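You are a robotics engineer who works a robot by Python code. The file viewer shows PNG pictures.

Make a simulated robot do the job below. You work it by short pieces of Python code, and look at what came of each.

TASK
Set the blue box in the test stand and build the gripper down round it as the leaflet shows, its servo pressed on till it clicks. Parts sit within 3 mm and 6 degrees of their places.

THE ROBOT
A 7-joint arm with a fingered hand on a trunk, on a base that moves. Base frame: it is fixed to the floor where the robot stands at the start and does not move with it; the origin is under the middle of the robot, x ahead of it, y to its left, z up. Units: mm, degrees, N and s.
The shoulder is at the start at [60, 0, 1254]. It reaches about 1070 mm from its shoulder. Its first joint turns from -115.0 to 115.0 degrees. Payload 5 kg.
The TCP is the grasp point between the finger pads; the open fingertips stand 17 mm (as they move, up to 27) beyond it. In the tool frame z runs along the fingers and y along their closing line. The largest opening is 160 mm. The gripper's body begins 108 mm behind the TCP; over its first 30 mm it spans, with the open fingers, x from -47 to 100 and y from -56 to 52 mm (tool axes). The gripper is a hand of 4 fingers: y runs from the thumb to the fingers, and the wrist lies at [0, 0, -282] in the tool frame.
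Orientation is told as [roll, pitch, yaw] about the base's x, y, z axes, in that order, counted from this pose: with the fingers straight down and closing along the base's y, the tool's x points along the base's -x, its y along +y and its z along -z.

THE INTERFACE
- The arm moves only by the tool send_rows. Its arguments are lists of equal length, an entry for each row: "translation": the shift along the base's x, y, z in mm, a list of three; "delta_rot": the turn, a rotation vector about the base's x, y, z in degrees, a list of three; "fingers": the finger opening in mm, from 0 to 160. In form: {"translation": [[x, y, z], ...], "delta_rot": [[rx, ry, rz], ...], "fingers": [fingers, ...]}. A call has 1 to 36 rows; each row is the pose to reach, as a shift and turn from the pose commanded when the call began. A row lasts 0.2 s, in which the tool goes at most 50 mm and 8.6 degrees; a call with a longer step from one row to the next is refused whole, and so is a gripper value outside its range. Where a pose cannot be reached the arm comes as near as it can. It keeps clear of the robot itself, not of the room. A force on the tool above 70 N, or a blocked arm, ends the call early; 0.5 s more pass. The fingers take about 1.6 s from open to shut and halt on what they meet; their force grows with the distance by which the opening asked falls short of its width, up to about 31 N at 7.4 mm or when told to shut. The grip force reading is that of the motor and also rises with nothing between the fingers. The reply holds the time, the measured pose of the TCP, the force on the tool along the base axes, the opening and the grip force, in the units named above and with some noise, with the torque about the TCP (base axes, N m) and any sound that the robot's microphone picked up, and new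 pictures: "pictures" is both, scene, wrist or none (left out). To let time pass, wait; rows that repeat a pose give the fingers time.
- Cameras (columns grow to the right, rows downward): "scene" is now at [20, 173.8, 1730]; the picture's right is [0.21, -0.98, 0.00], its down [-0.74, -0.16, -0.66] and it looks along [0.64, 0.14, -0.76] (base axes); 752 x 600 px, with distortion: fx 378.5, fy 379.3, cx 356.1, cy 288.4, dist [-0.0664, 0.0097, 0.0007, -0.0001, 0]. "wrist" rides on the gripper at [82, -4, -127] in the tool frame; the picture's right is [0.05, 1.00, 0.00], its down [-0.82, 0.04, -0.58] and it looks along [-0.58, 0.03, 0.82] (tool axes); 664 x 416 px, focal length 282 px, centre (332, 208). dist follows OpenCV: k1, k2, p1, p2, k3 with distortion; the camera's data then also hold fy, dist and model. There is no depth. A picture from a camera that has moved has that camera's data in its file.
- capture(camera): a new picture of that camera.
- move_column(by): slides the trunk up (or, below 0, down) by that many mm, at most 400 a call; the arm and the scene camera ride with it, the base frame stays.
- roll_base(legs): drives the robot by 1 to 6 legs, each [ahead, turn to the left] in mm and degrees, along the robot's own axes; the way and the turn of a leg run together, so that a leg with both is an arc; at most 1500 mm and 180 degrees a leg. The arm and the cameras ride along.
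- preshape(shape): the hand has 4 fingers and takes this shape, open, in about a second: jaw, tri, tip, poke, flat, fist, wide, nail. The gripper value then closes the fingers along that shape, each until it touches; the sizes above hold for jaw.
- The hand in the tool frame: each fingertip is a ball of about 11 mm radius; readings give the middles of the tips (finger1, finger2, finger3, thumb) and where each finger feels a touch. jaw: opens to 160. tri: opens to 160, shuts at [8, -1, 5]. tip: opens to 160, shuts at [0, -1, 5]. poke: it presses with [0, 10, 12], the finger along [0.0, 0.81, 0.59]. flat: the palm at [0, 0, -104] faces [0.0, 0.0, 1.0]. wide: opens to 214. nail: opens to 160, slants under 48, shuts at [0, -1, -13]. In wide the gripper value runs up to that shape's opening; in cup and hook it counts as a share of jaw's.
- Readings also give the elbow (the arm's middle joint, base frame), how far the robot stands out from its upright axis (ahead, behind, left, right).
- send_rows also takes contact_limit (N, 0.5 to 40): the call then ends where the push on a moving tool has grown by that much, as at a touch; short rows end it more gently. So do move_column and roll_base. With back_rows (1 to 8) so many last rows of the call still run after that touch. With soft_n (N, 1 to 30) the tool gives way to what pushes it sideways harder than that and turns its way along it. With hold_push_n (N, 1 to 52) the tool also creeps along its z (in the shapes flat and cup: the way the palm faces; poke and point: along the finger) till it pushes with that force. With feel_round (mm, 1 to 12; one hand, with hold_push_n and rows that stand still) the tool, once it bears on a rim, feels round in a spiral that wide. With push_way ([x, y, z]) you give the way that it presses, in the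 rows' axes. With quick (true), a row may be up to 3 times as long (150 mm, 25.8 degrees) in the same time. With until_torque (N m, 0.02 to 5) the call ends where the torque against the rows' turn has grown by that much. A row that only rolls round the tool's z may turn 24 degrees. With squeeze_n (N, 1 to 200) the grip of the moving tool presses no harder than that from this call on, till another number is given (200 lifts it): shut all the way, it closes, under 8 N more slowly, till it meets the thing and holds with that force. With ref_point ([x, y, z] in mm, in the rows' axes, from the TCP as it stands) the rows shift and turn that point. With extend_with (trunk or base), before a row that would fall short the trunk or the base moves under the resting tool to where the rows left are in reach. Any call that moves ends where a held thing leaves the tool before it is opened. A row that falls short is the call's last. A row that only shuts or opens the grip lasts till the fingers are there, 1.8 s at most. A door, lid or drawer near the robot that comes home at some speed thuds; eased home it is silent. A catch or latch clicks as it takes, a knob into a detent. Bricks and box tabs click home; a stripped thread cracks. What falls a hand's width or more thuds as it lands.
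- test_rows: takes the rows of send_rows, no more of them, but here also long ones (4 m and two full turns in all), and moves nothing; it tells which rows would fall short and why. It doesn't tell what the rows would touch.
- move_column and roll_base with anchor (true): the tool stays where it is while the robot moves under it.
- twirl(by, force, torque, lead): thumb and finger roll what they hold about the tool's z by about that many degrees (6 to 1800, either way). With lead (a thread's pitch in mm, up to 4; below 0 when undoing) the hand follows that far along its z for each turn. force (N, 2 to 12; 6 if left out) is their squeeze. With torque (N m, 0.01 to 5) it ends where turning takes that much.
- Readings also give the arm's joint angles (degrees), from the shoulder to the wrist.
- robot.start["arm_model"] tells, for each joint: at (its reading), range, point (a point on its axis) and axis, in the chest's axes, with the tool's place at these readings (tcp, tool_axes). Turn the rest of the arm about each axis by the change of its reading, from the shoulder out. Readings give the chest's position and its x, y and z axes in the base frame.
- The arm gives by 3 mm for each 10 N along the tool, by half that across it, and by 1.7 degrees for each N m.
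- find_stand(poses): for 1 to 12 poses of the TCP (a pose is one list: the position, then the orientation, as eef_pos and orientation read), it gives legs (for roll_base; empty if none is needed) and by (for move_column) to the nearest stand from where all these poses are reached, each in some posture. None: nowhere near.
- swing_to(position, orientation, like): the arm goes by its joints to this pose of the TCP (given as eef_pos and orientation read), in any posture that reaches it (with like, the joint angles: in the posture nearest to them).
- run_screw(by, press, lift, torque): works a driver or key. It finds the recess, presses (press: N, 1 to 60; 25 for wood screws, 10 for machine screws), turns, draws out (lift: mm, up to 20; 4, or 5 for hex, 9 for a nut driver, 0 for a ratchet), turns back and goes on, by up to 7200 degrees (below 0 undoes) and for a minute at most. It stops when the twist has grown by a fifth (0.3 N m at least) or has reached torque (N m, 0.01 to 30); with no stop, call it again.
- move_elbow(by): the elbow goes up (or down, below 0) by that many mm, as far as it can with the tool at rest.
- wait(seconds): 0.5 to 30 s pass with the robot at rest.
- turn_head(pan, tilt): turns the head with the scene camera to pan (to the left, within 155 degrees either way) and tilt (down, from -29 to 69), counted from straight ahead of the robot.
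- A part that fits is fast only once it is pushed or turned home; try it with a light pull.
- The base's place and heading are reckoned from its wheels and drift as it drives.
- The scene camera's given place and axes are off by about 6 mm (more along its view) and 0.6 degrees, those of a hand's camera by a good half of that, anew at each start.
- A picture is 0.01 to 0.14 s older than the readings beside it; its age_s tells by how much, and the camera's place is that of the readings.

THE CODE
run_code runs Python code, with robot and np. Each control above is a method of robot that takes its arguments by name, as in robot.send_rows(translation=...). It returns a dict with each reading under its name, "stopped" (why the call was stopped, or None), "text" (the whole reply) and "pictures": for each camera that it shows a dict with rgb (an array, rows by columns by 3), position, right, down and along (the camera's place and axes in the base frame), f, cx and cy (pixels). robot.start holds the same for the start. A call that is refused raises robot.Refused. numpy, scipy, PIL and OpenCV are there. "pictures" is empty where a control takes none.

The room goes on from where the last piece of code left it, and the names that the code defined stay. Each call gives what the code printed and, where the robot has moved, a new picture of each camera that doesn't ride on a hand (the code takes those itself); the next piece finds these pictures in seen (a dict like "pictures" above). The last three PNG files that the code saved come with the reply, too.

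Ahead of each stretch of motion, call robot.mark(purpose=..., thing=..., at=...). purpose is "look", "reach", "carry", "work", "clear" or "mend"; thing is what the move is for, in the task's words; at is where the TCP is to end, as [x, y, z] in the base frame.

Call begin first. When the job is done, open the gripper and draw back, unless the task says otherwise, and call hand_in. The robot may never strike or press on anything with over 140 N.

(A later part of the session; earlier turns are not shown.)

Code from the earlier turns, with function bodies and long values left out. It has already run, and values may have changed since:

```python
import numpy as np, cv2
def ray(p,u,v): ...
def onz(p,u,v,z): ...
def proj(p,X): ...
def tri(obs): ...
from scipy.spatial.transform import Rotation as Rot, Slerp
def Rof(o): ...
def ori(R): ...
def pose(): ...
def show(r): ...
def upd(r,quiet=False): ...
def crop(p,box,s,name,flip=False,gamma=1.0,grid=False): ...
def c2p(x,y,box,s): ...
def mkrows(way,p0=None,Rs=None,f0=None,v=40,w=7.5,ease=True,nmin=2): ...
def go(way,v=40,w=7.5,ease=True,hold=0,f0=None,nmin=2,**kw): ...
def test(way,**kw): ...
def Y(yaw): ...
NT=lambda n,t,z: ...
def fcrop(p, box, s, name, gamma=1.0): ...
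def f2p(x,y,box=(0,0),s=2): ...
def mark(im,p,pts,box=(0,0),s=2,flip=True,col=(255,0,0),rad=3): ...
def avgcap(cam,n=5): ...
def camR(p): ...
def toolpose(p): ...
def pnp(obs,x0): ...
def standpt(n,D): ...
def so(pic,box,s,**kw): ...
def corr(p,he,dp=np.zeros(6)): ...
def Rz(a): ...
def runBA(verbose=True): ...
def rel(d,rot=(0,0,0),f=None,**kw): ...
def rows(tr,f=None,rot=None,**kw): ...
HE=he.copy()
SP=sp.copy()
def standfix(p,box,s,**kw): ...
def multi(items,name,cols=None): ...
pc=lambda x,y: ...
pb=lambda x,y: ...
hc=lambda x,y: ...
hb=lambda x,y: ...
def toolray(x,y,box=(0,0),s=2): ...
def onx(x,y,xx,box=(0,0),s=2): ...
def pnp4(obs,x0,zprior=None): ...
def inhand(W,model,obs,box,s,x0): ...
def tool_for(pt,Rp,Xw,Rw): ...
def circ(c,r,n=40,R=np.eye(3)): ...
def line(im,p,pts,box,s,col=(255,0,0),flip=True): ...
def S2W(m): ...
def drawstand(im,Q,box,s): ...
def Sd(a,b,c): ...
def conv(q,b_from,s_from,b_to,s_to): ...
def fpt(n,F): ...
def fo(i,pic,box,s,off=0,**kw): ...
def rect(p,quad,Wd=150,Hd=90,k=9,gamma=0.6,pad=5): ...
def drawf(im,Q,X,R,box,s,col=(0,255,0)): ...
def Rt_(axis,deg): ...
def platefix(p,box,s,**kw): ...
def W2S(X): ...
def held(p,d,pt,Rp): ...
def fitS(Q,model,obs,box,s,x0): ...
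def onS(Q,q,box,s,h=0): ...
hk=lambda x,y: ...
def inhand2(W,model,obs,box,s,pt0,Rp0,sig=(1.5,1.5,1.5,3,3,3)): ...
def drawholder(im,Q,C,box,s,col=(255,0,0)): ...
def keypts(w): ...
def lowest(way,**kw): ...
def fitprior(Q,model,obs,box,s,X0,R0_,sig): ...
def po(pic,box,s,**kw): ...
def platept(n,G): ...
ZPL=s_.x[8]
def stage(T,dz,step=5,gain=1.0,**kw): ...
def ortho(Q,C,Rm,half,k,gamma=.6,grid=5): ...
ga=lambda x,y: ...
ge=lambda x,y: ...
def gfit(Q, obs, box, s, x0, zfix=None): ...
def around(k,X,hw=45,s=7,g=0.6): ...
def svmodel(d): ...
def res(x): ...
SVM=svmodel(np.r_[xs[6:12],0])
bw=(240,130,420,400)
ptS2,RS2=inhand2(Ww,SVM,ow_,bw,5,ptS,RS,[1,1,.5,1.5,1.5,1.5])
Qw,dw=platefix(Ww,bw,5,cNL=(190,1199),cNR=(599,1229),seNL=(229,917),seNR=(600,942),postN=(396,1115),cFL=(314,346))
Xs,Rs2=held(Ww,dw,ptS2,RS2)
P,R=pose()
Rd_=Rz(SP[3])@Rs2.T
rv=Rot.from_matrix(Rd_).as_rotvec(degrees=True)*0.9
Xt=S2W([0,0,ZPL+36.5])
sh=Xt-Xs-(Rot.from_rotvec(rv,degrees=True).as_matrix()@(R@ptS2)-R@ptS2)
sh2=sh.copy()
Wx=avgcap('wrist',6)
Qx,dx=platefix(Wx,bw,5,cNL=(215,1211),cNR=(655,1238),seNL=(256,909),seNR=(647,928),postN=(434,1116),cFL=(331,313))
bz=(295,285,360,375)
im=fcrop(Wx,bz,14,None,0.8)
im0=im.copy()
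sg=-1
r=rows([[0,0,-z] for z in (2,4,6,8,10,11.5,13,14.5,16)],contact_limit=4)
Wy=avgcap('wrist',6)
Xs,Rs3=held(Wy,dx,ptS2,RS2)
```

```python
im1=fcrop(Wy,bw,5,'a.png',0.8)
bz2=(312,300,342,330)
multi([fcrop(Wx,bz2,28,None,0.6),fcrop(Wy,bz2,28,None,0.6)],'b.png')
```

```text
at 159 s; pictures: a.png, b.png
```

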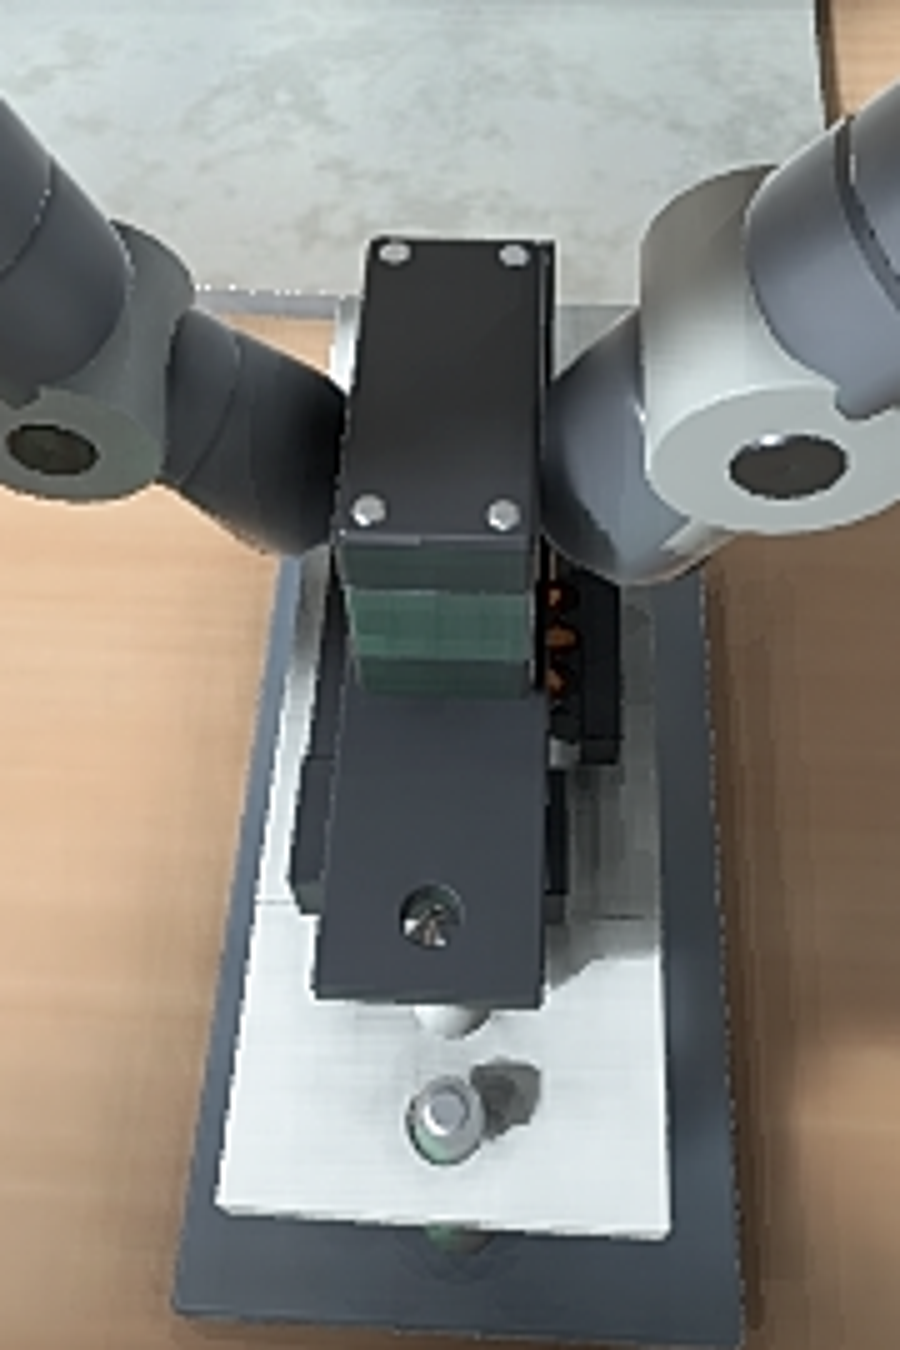

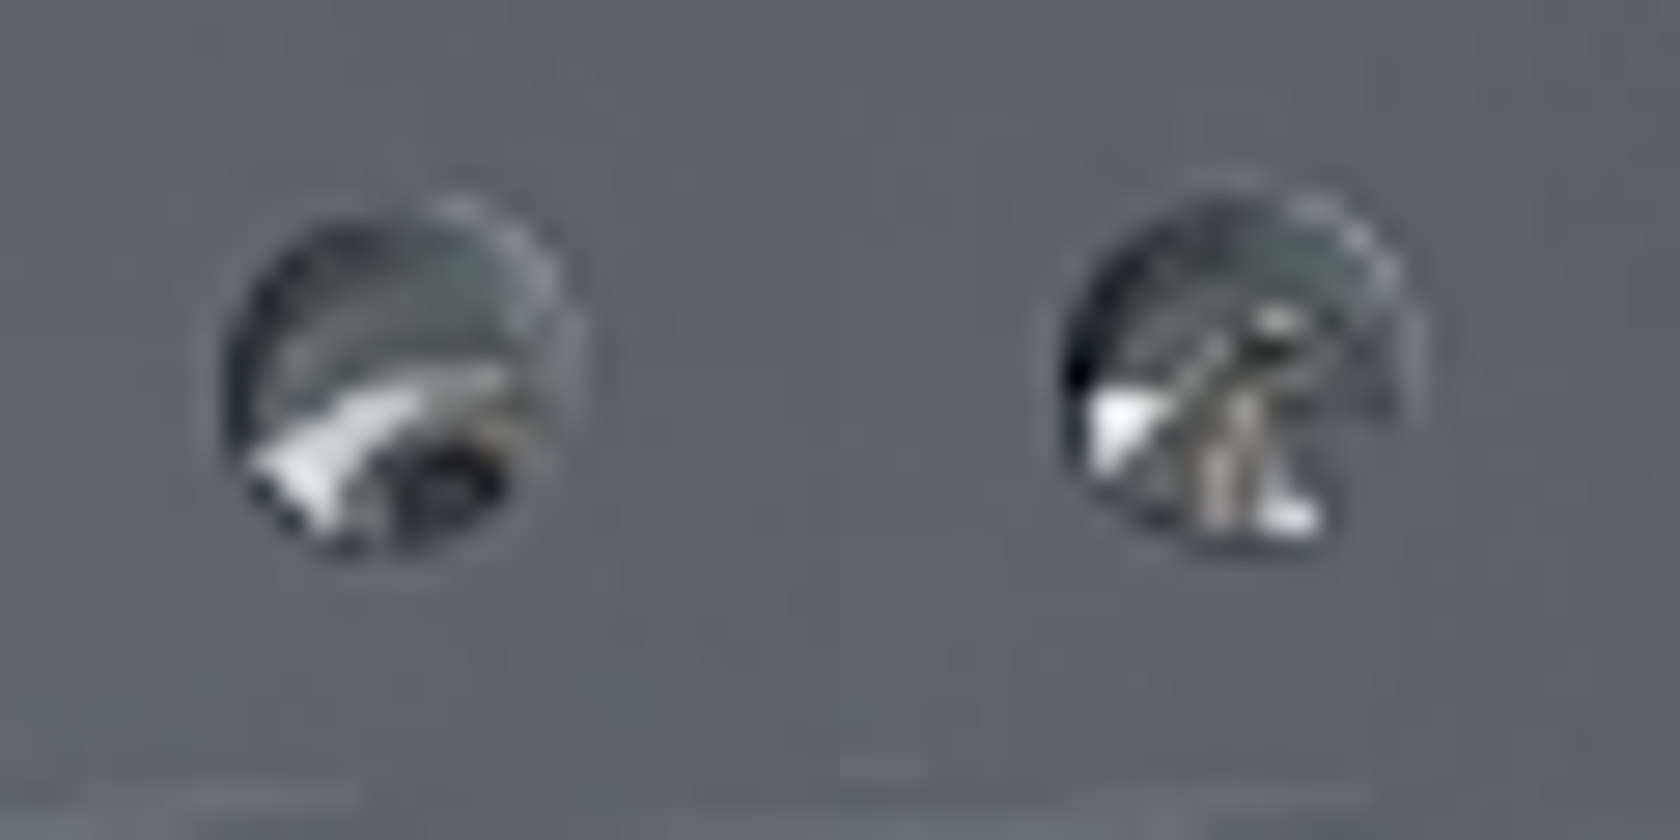

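```python
oy=dict(FL=(395,252),FR=(513,255),NL=(368,510),NR=(502,515),hN=(431,914),bNL=(314,990),bNR=(541,999))
ptS3,RS3=inhand2(Wy,SVM,oy,bw,5,ptS2,RS2,[1,1,.5,1.5,1.5,1.5])
Qy,dy=platefix(Wy,bw,5,cNL=(216,1210),cNR=(670,1238),seNL=(256,902),seNR=(660,918),postN=(446,1108),cFL=(335,298))
Xs,Rs3=held(Wy,dy,ptS3,RS3)
for k in('hN','hF'): print(k,W2S(Xs+Rs3@np.array(SVM[k]))-[0,0,ZPL])
print('pin tip by two views',W2S(tri([(Qx,*f2p(450,485,bz2,28)),(Qy,*f2p(1275-840,350,bz2,28))])[0])-[0,0,ZPL])
for h in (26,28,30): print(h,onS(Qx,(450,485),bz2,28,h),onS(Qy,(435,350),bz2,28,h))
```

```text
in hand change [-0.2  0.1 -0.3  0.3 -0.2 -0. ] rms px 0.2
dp [0.11, -1.86, 0.52, -0.03, -0.01, 0.03] res [0.1, -0.0, -0.4, 0.5, 0.1, -0.3, -0.2, -0.7, 0.4, 0.2, -0.0, 0.2]
held in stand frame [ 1.   1.4 32.4] [-0.   0.  -0.1]
hN [-43.6   1.5  32.4]
hF [45.6  1.4 32.4]
pin tip by two views [-64.6  -3.5 109.4]
26 [-42.8  -0.1  26. ] [-41.4   1.2  26. ]
28 [-43.4  -0.2  28. ] [-42.    1.1  28. ]
30 [-43.9  -0.3  30. ] [-42.5   1.   30. ]
at 159 s; pictures: none, as the robot has not moved
```

```python
e=Sd(-0.8,-1.4,0); print(e)
r=rows([e*.5+[0,0,0.5],e+[0,0,0.3]]+[e+[0,0,-z] for z in (1,2.5,4,5.5,7,8.5,10)],contact_limit=4.5)
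print([l for l in r['text'].split('\n') if 'sound' in l or 'click' in l or 'heard' in l])
Wz=avgcap('wrist',6); multi([fcrop(Wz,bw,5,None,0.8),fcrop(Wz,bz2,28,None,0.6)],'a.png')
Xs,Rs3=held(Wz,dy,ptS3,RS3)
```

```text
[ 0.2 -1.6  0. ]
t 161.6 pos [700.6, -0.0, 886.1] ori [1.3, -1.1, 36.9] F [-0.1, -1.7, -0.4] M [-0.02, -0.01, 0.01] w 15.7 gf 7.1 stop stopped in row 9: the force on the tool changed by as much as was asked; the commanded pose now lies on the row's line, as far along as the tool got
['heard: snap']
held in stand frame [ 0.5 -1.1 26.3] [-0.1  0.1 -0.1]
at 162 s; pictures: scene, a.png
```

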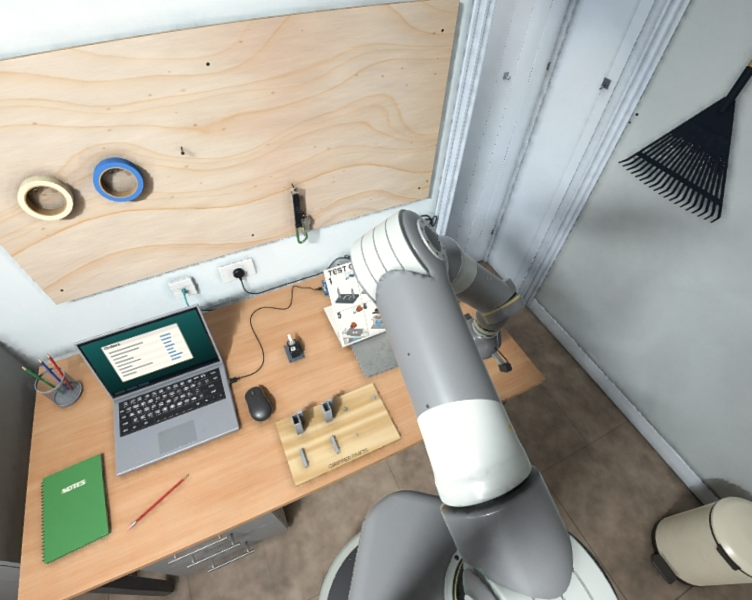

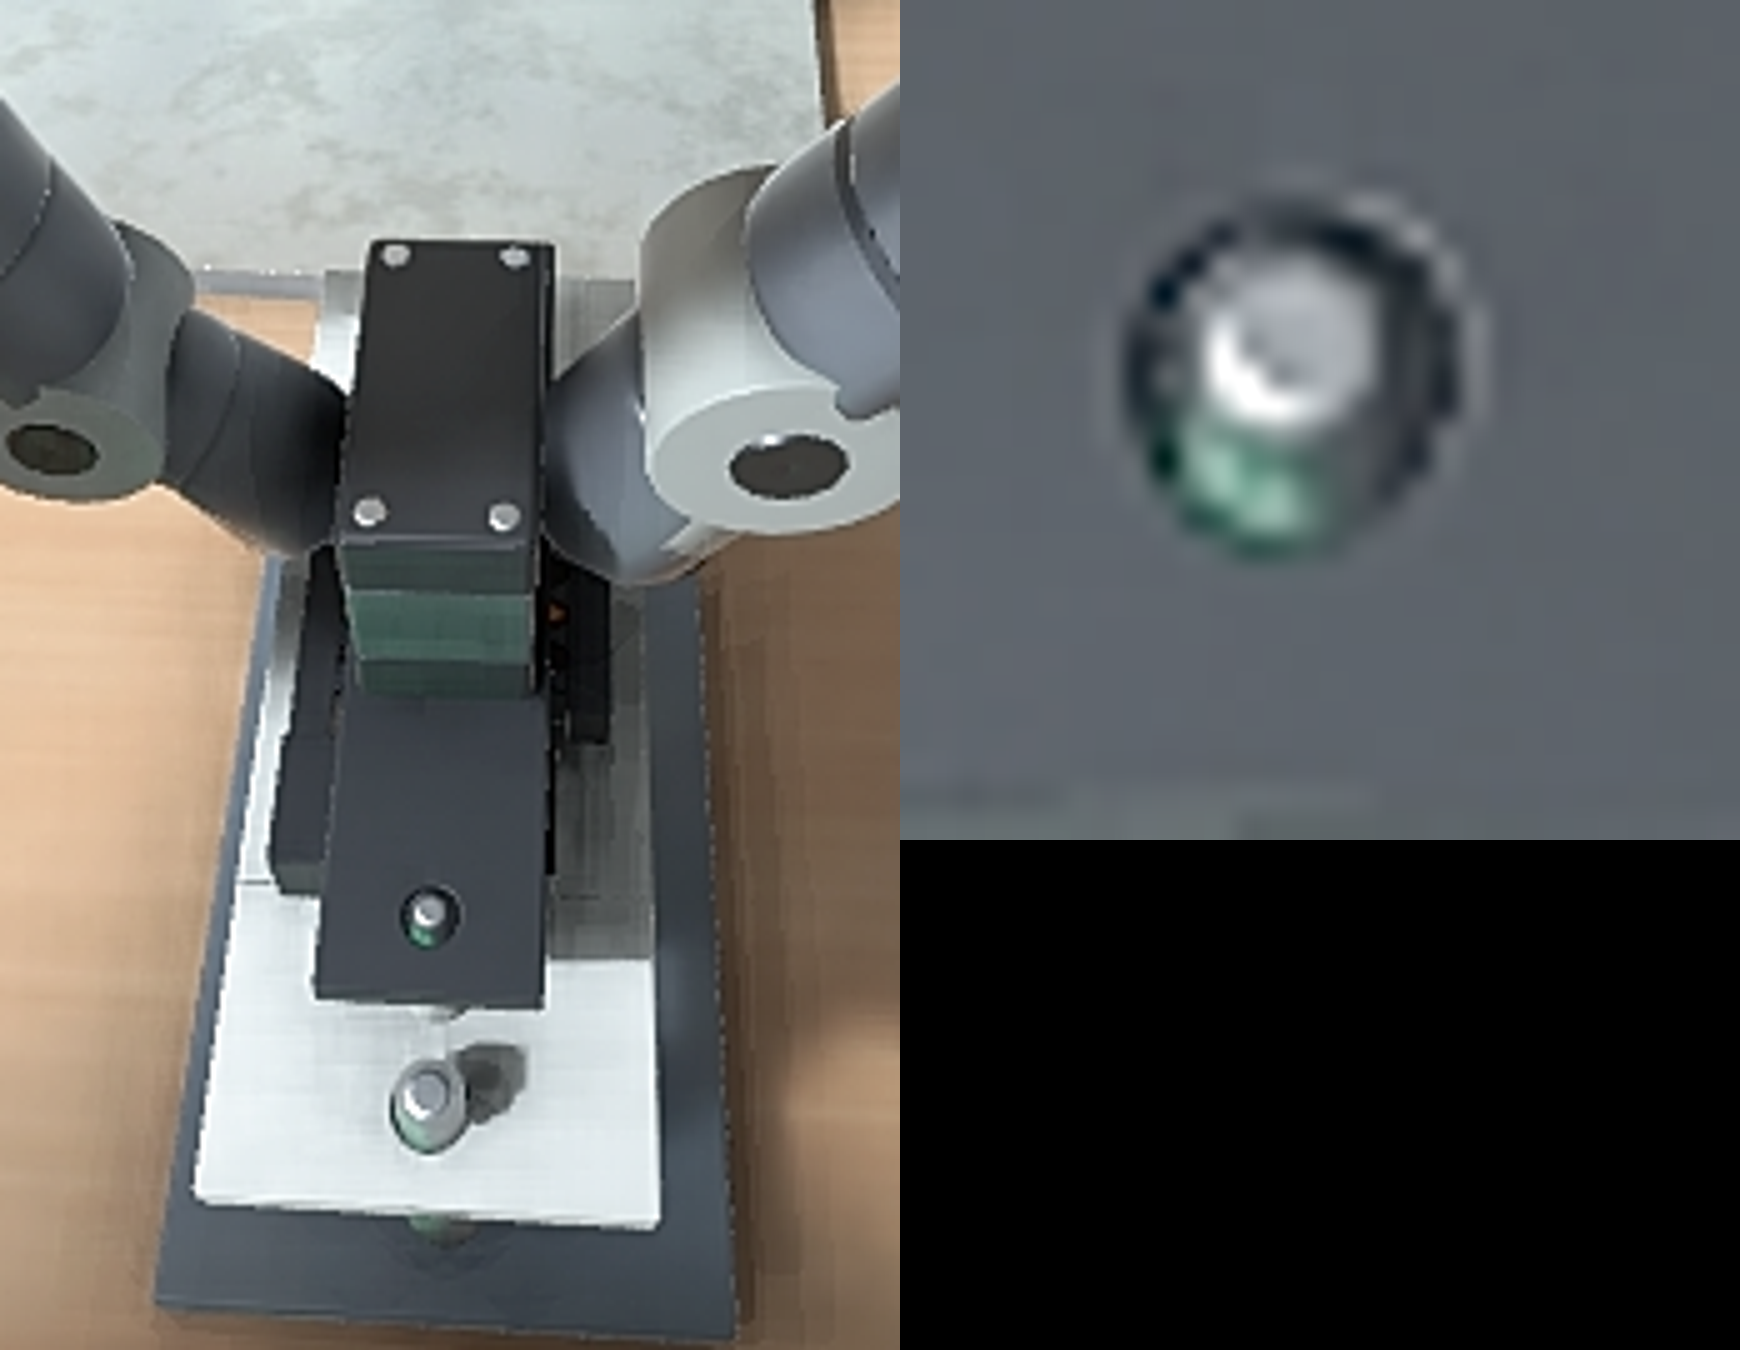

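```python
print(r['text'])
oz=dict(FL=(396,255),FR=(515,257),NL=(369,511),NR=(503,516),hN=(430,916),bNL=(314,991),bNR=(542,1000))
ptS4,RS4=inhand2(Wz,SVM,oz,bw,5,ptS3,RS3,[1,1,.5,1.5,1.5,1.5])
Qz,dz_=platefix(Wz,bw,5,cNL=(194,1196),cNR=(660,1228),seNL=(238,882),postN=(426,1091),cFL=(323,271))
Xs,Rs4=held(Wz,dz_,ptS4,RS4)
robot.mark(purpose="work",thing="servo",at=[700.6,0.0,884.0])
r=rows([[0,0,-z] for z in (0.8,1.6,2.4,3.2,4.0)],contact_limit=9)
print([l for l in r['text'].split('\n') if 'heard' in l or 'touch' in l])
Wa2=avgcap('wrist',6); multi([fcrop(Wa2,bw,5,None,0.8),fcrop(Wa2,bz2,28,None,0.6)],'a.png')
```

```text
time_s: 161.6
eef_pos: [700.6, -0.0, 886.1]
orientation: [1.3, -1.1, 36.9]
contact_force: [-0.1, -1.7, -0.4]
moment: [-0.02, -0.01, 0.01]
gripper_width: 15.7
grip_force: 7.1
shape: tip
fingertips: [[30.1, 102.9, 0.9], [0.5, 17.6, 5.9], [-30.2, 101.4, 2.0], [0.5, -21.1, 3.8]]
touch: [-, [-0.5, 9.8, 6.0], -, [-0.2, -9.9, 4.1]]
joint angles: [-37.0, 66.5, -47.1, 106.8, -91.1, -53.4, 12.7]
elbow: [503.1, 196.3, 1442.9]
joints allow a turn about the tool's z of: [160.0, -190.0]
trunk travel left (down, up): [-920.0, 70.0]
robot x, y, heading: [133.8, -0.3, 0.1]
stands out: [635.0, 302.0, 345.0, 345.0]
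chest position: [131.2, -0.1, 1310.4]
chest axes: [[1.0, 0.0007, -0.0001], [-0.0007, 1.0, -0.0002], [0.0001, 0.0002, 1.0]]
head pan, tilt: [12.3, 49.0]
heard: snap
stopped in row 9: the force on the tool changed by as much as was asked; the commanded pose now lies on the row's line, as far along as the tool got
in hand change [ 0.2 -0.1  0.1 -0.1  0.1  0.1] rms px 0.2
dp [-0.42, -0.95, 0.55, -0.02, 0.01, 0.24] res [0.4, -0.2, -0.2, 0.6, 0.2, -0.4, -0.1, -0.1, -0.4, 0.0]
held in stand frame [ 0.4 -0.1 26.2] [0.  0.3 0.1]
t 163.4 pos [698.8, -0.4, 886.1] ori [1.3, -1.1, 36.9] F [-1.6, 0.1, 2.0] M [0.01, 0.01, -0.01] w 15.8 gf 6.7 stop stopped in row 5: the force on the tool changed by as much as was asked; the commanded pose now lies on the row's line, as far along as the tool got
['touch: [-, [0.0, 9.9, 5.7], -, [0.5, -10.1, 3.7]]']
at 163 s; pictures: scene, a.png
```

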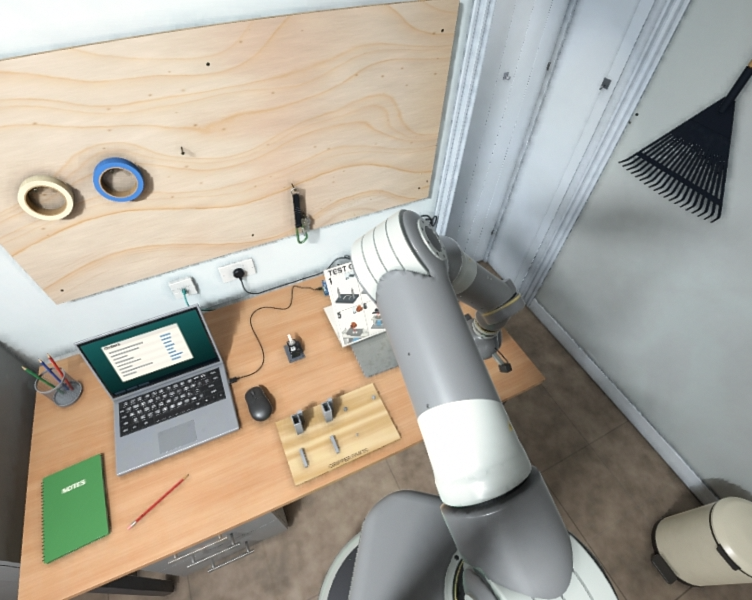

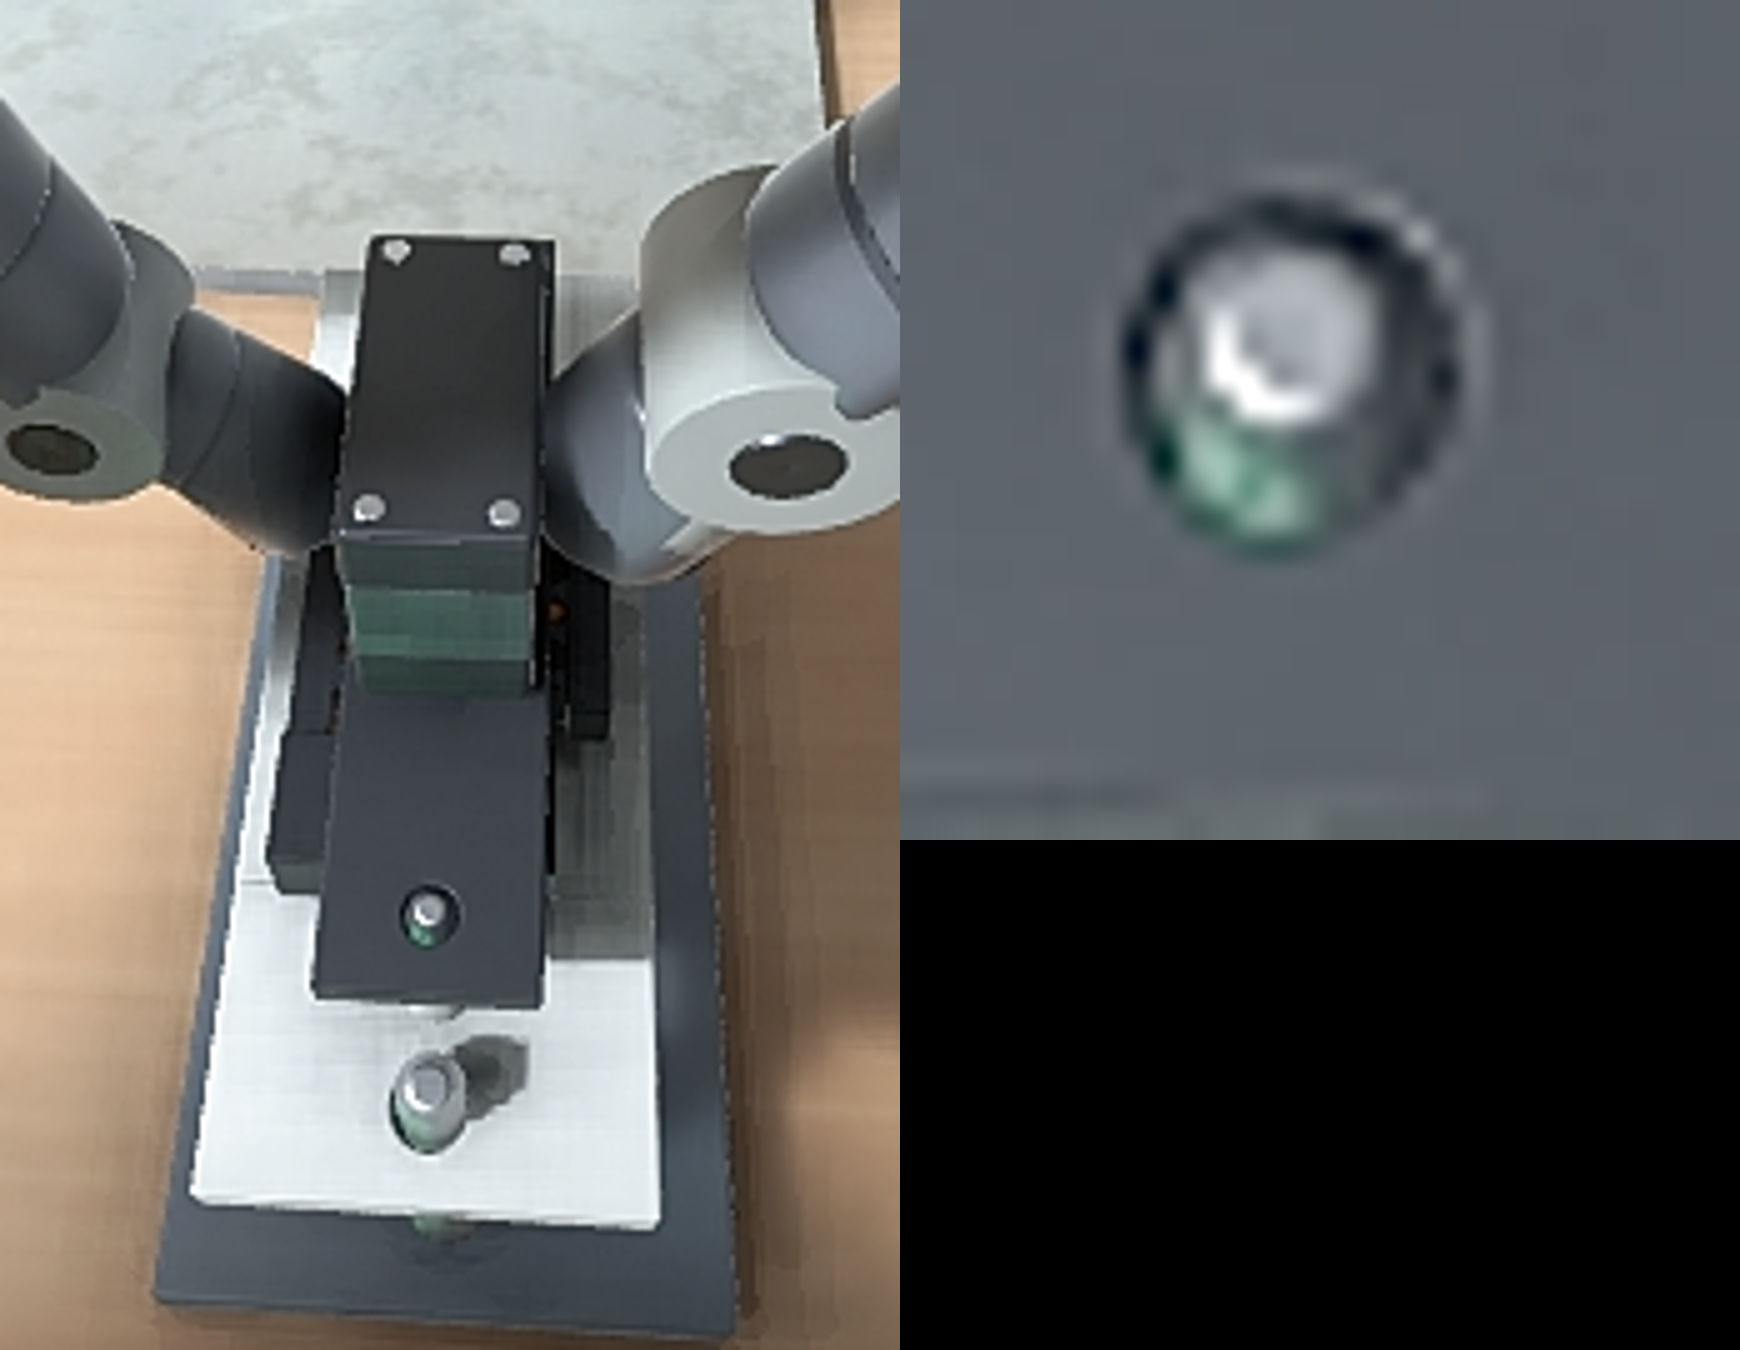

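```python
robot.mark(purpose="work",thing="servo",at=[699.0,-0.4,888.5])
r=rows([[0,0,z] for z in (0.8,1.6,2.4,3.0)],contact_limit=5)
print([l for l in r['text'].split('\n') if 'heard' in l or 'touch' in l])
Wb2=avgcap('wrist',6); multi([fcrop(Wb2,bw,5,None,0.8),fcrop(Wb2,bz2,28,None,0.6)],'a.png')
def shift(A,B,box):
    a=np.asarray(fcrop(A,box,4,None).convert('L'),np.float32); b=np.asarray(fcrop(B,box,4,None).convert('L'),np.float32)
    w=np.eye(2,3,dtype=np.float32); cc,w=cv2.findTransformECC(a,b,w,cv2.MOTION_TRANSLATION); return (w[:,2]/4).round(2),round(cc,3)
for n,b in dict(plateFL=(300,180,311,198),plateNL=(274,360,290,376),plateNR=(362,366,378,381),baseNL=(264,382,280,396),baseNR=(378,388,394,402),hole=(316,303,336,323),screws=(306,226,346,240),matedge=(395,132,412,150),post=(320,341,332,354)).items():
    try: print(n,shift(Wa2,Wb2,b))
    except Exception as e: print(n,'fail')
```

```text
t 164.5 pos [700.0, -0.3, 887.6] ori [1.2, -1.0, 36.8] F [-0.8, 1.5, -1.5] M [-0.01, 0.0, 0.01] w 15.7 gf 7.1 stop None
['touch: [-, [-0.1, 9.6, 6.3], -, [0.0, -10.0, 2.9]]']
plateFL (array([0.9, 1.3], dtype=float32), 0.945)
plateNL (array([0.6, 0.9], dtype=float32), 0.975)
plateNR (array([0.5, 1.2], dtype=float32), 0.997)
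baseNL (array([0.4, 0.3], dtype=float32), 0.91)
baseNR (array([0.1, 2. ], dtype=float32), 0.828)
hole (array([0.2, 0.5], dtype=float32), 0.963)
screws (array([-0. ,  0.2], dtype=float32), 0.964)
matedge (array([-0. ,  1.6], dtype=float32), 0.989)
post (array([0.2, 3.3], dtype=float32), 0.895)
at 165 s; pictures: scene, a.png
```

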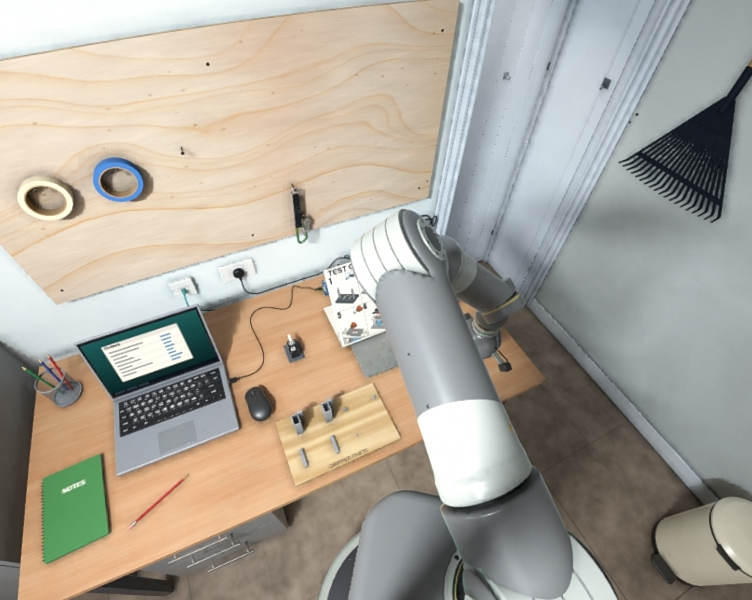

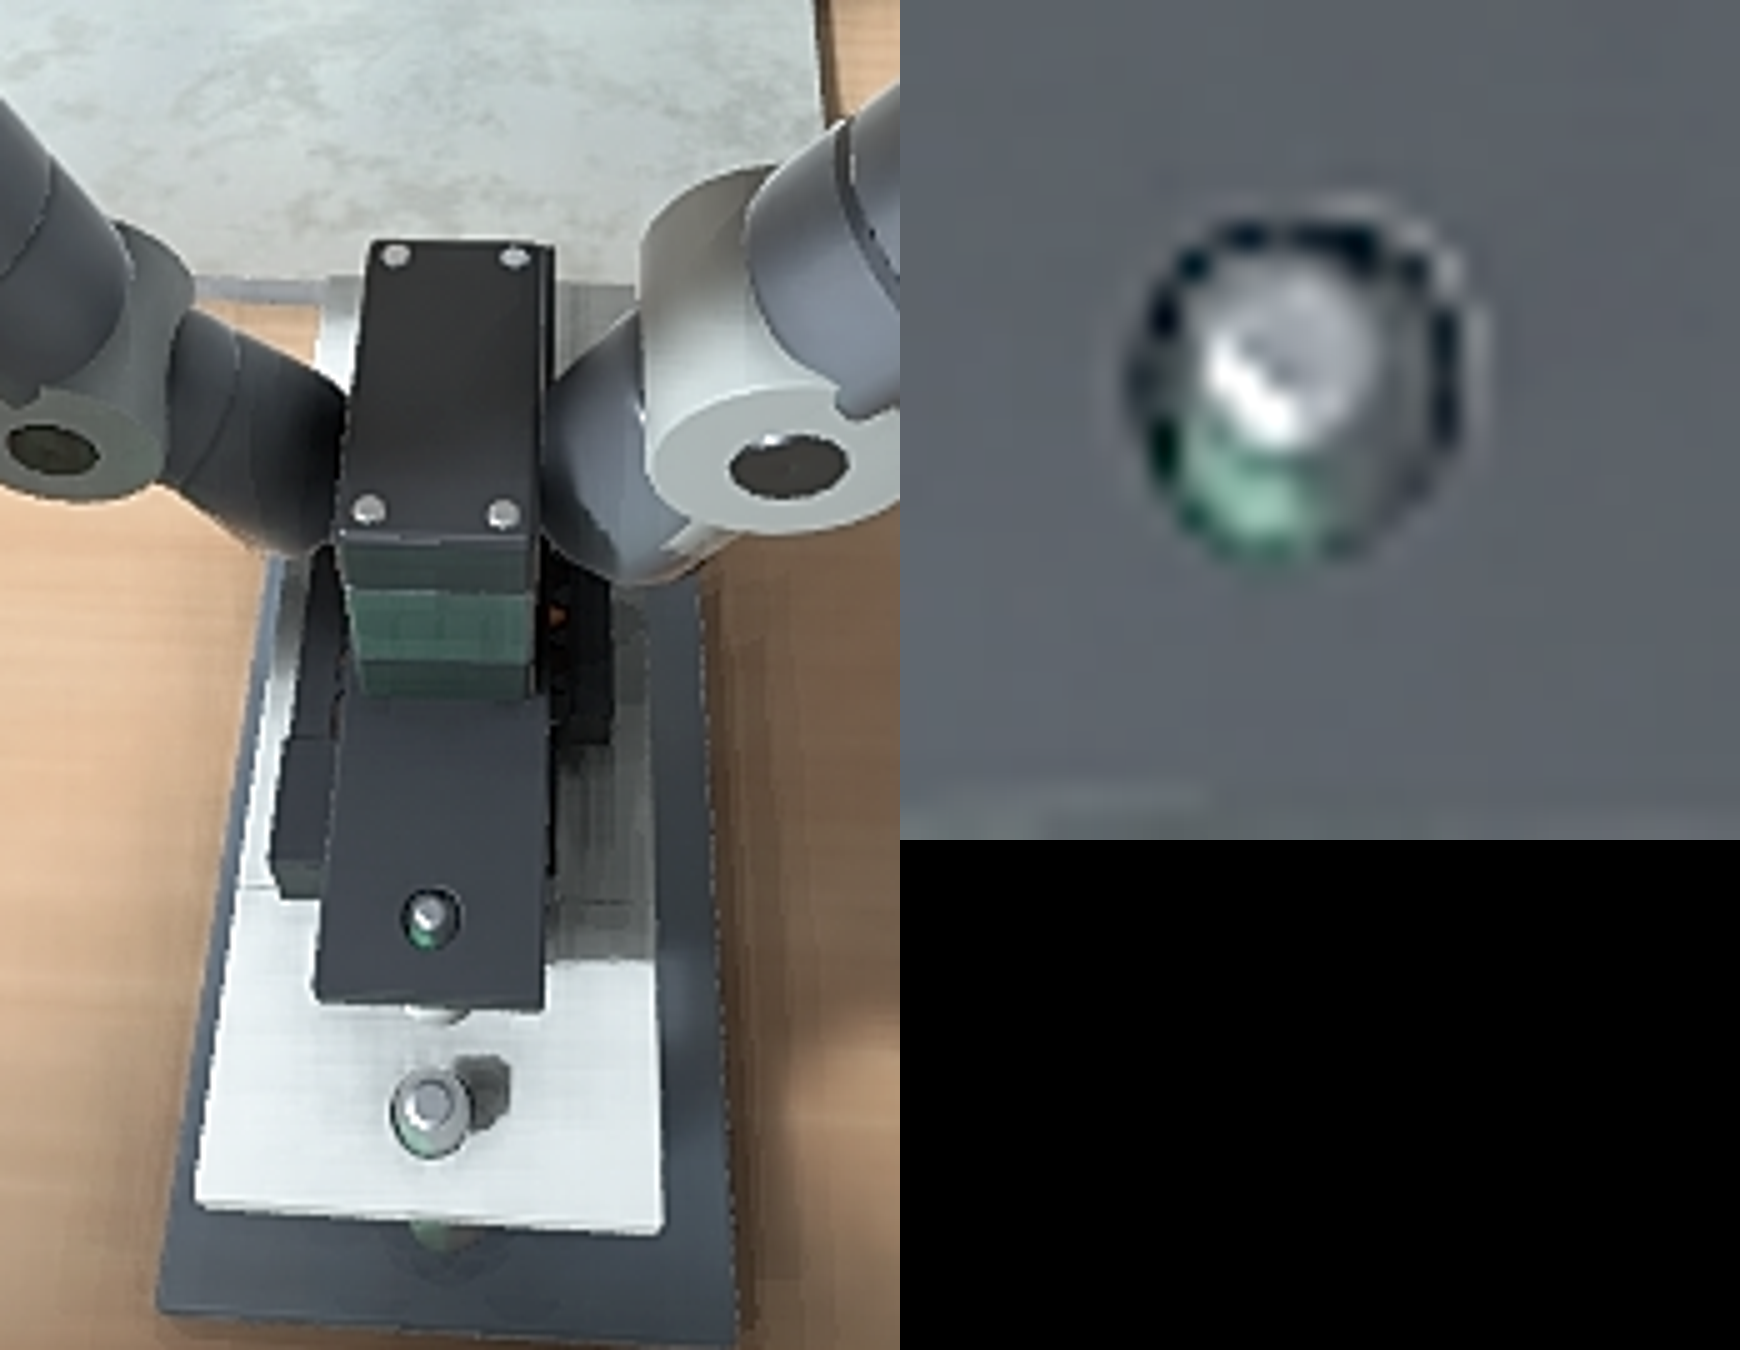

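```python
robot.mark(purpose="work",thing="servo",at=[700.0,-0.3,885.8])
r=rows([[0,0,-z] for z in (1,2,3,4,5)],contact_limit=5)
print([l for l in r['text'].split('\n') if 'heard' in l or 'touch' in l])
Wc2=avgcap('wrist',6); bz3=(300,320,365,380)
multi([fcrop(W_,bz3,9.5,None,0.9) for W_ in (Wa2,Wb2,Wc2)],'a.png')
```

```text
t 166.3 pos [700.8, -2.0, 884.9] ori [1.3, -1.1, 36.9] F [-0.3, -0.7, 1.7] M [-0.01, 0.02, 0.03] w 15.8 gf 7.1 stop stopped in row 5: the force on the tool changed by as much as was asked; the commanded pose now lies on the row's line, as far along as the tool got
['touch: [-, [0.3, 10.2, 6.7], -, [0.1, -10.5, 3.5]]']
at 166 s; pictures: scene, a.png
```

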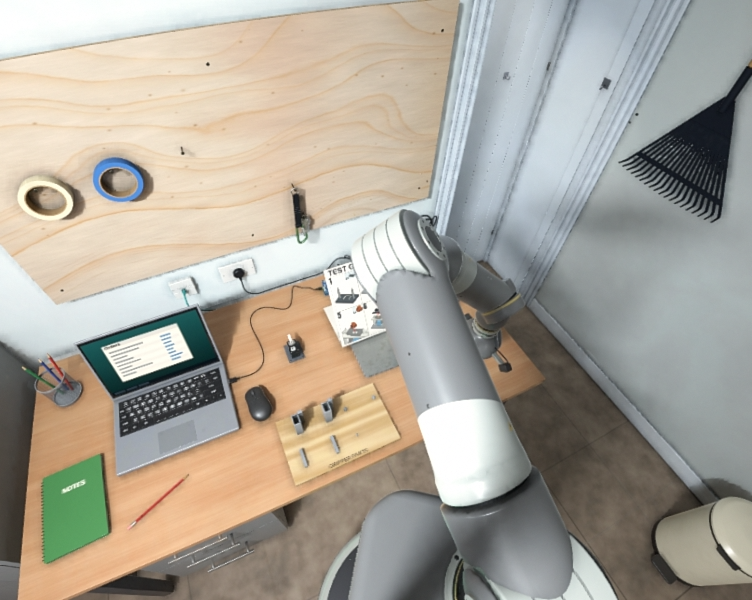

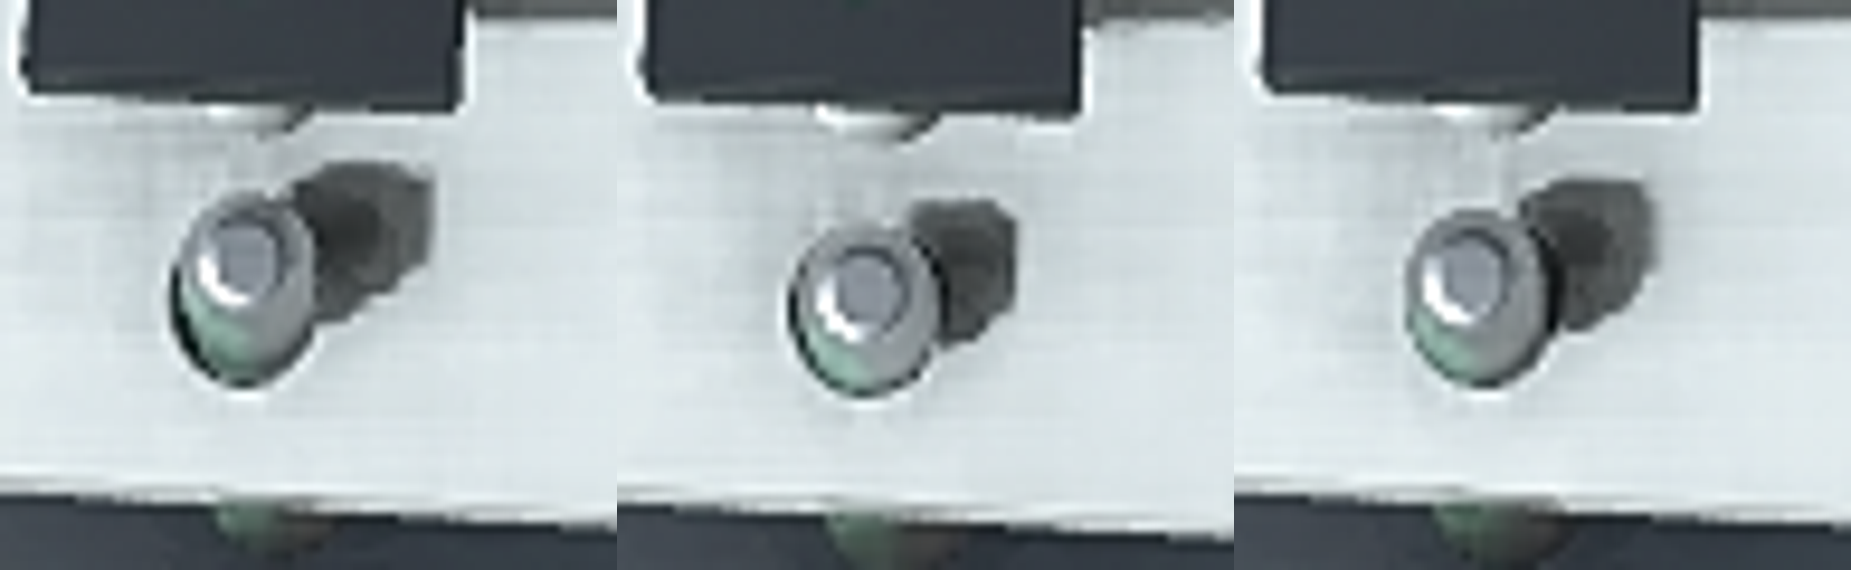

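```python
P,R=pose()
Pe=P+Sd(-95,-25,95)
robot.mark(purpose="clear",thing="servo",at=Pe.round(1).tolist())
r=rows([[0,0,0.4],[0,0,0.4]],f=[32,44])
print([l for l in r['text'].split('\n') if 'heard' in l or 'touch' in l])
P,R=pose()
r=go([(P+[0,0,40],R,65),(P+Sd(-25,-7,72),R,100),(Pe,Y(40),140)],v=32,hold=1)
print([l for l in r['text'].split('\n') if 'heard' in l or 'touch' in l])
Wd2=avgcap('wrist',8); Sf=avgcap('scene',8)
fcrop(Wd2,(0,0,664,416),2,'a.png',0.85)
Qd2=corr(Wd2,HE); uv=np.array([663,415])-proj(Qd2,S2W([0,0,70]))[0]; bf=(int(uv[0]-60),int(uv[1]-85),int(uv[0]+60),int(uv[1]+85)); print(bf)
fcrop(Wd2,bf,8,'b.png',0.7)
crop(Sf,(410,330,510,430),10,'c.png',gamma=0.8)
```

```text
t 168.4 pos [698.9, -1.9, 884.8] ori [1.3, -1.1, 36.9] F [-0.1, 0.1, -0.5] M [0.01, 0.0, -0.02] w 42.9 gf 0.0 stop None
[]
t 170.5 pos [640.7, -76.5, 982.1] ori [-0.1, -0.2, 39.9] F [-0.6, 0.5, -0.1] M [0.0, 0.0, -0.01] w 132.2 gf 0.0 stop None
[]
(256, 137, 376, 307)
at 171 s; pictures: scene, a.png, b.png, c.png
```

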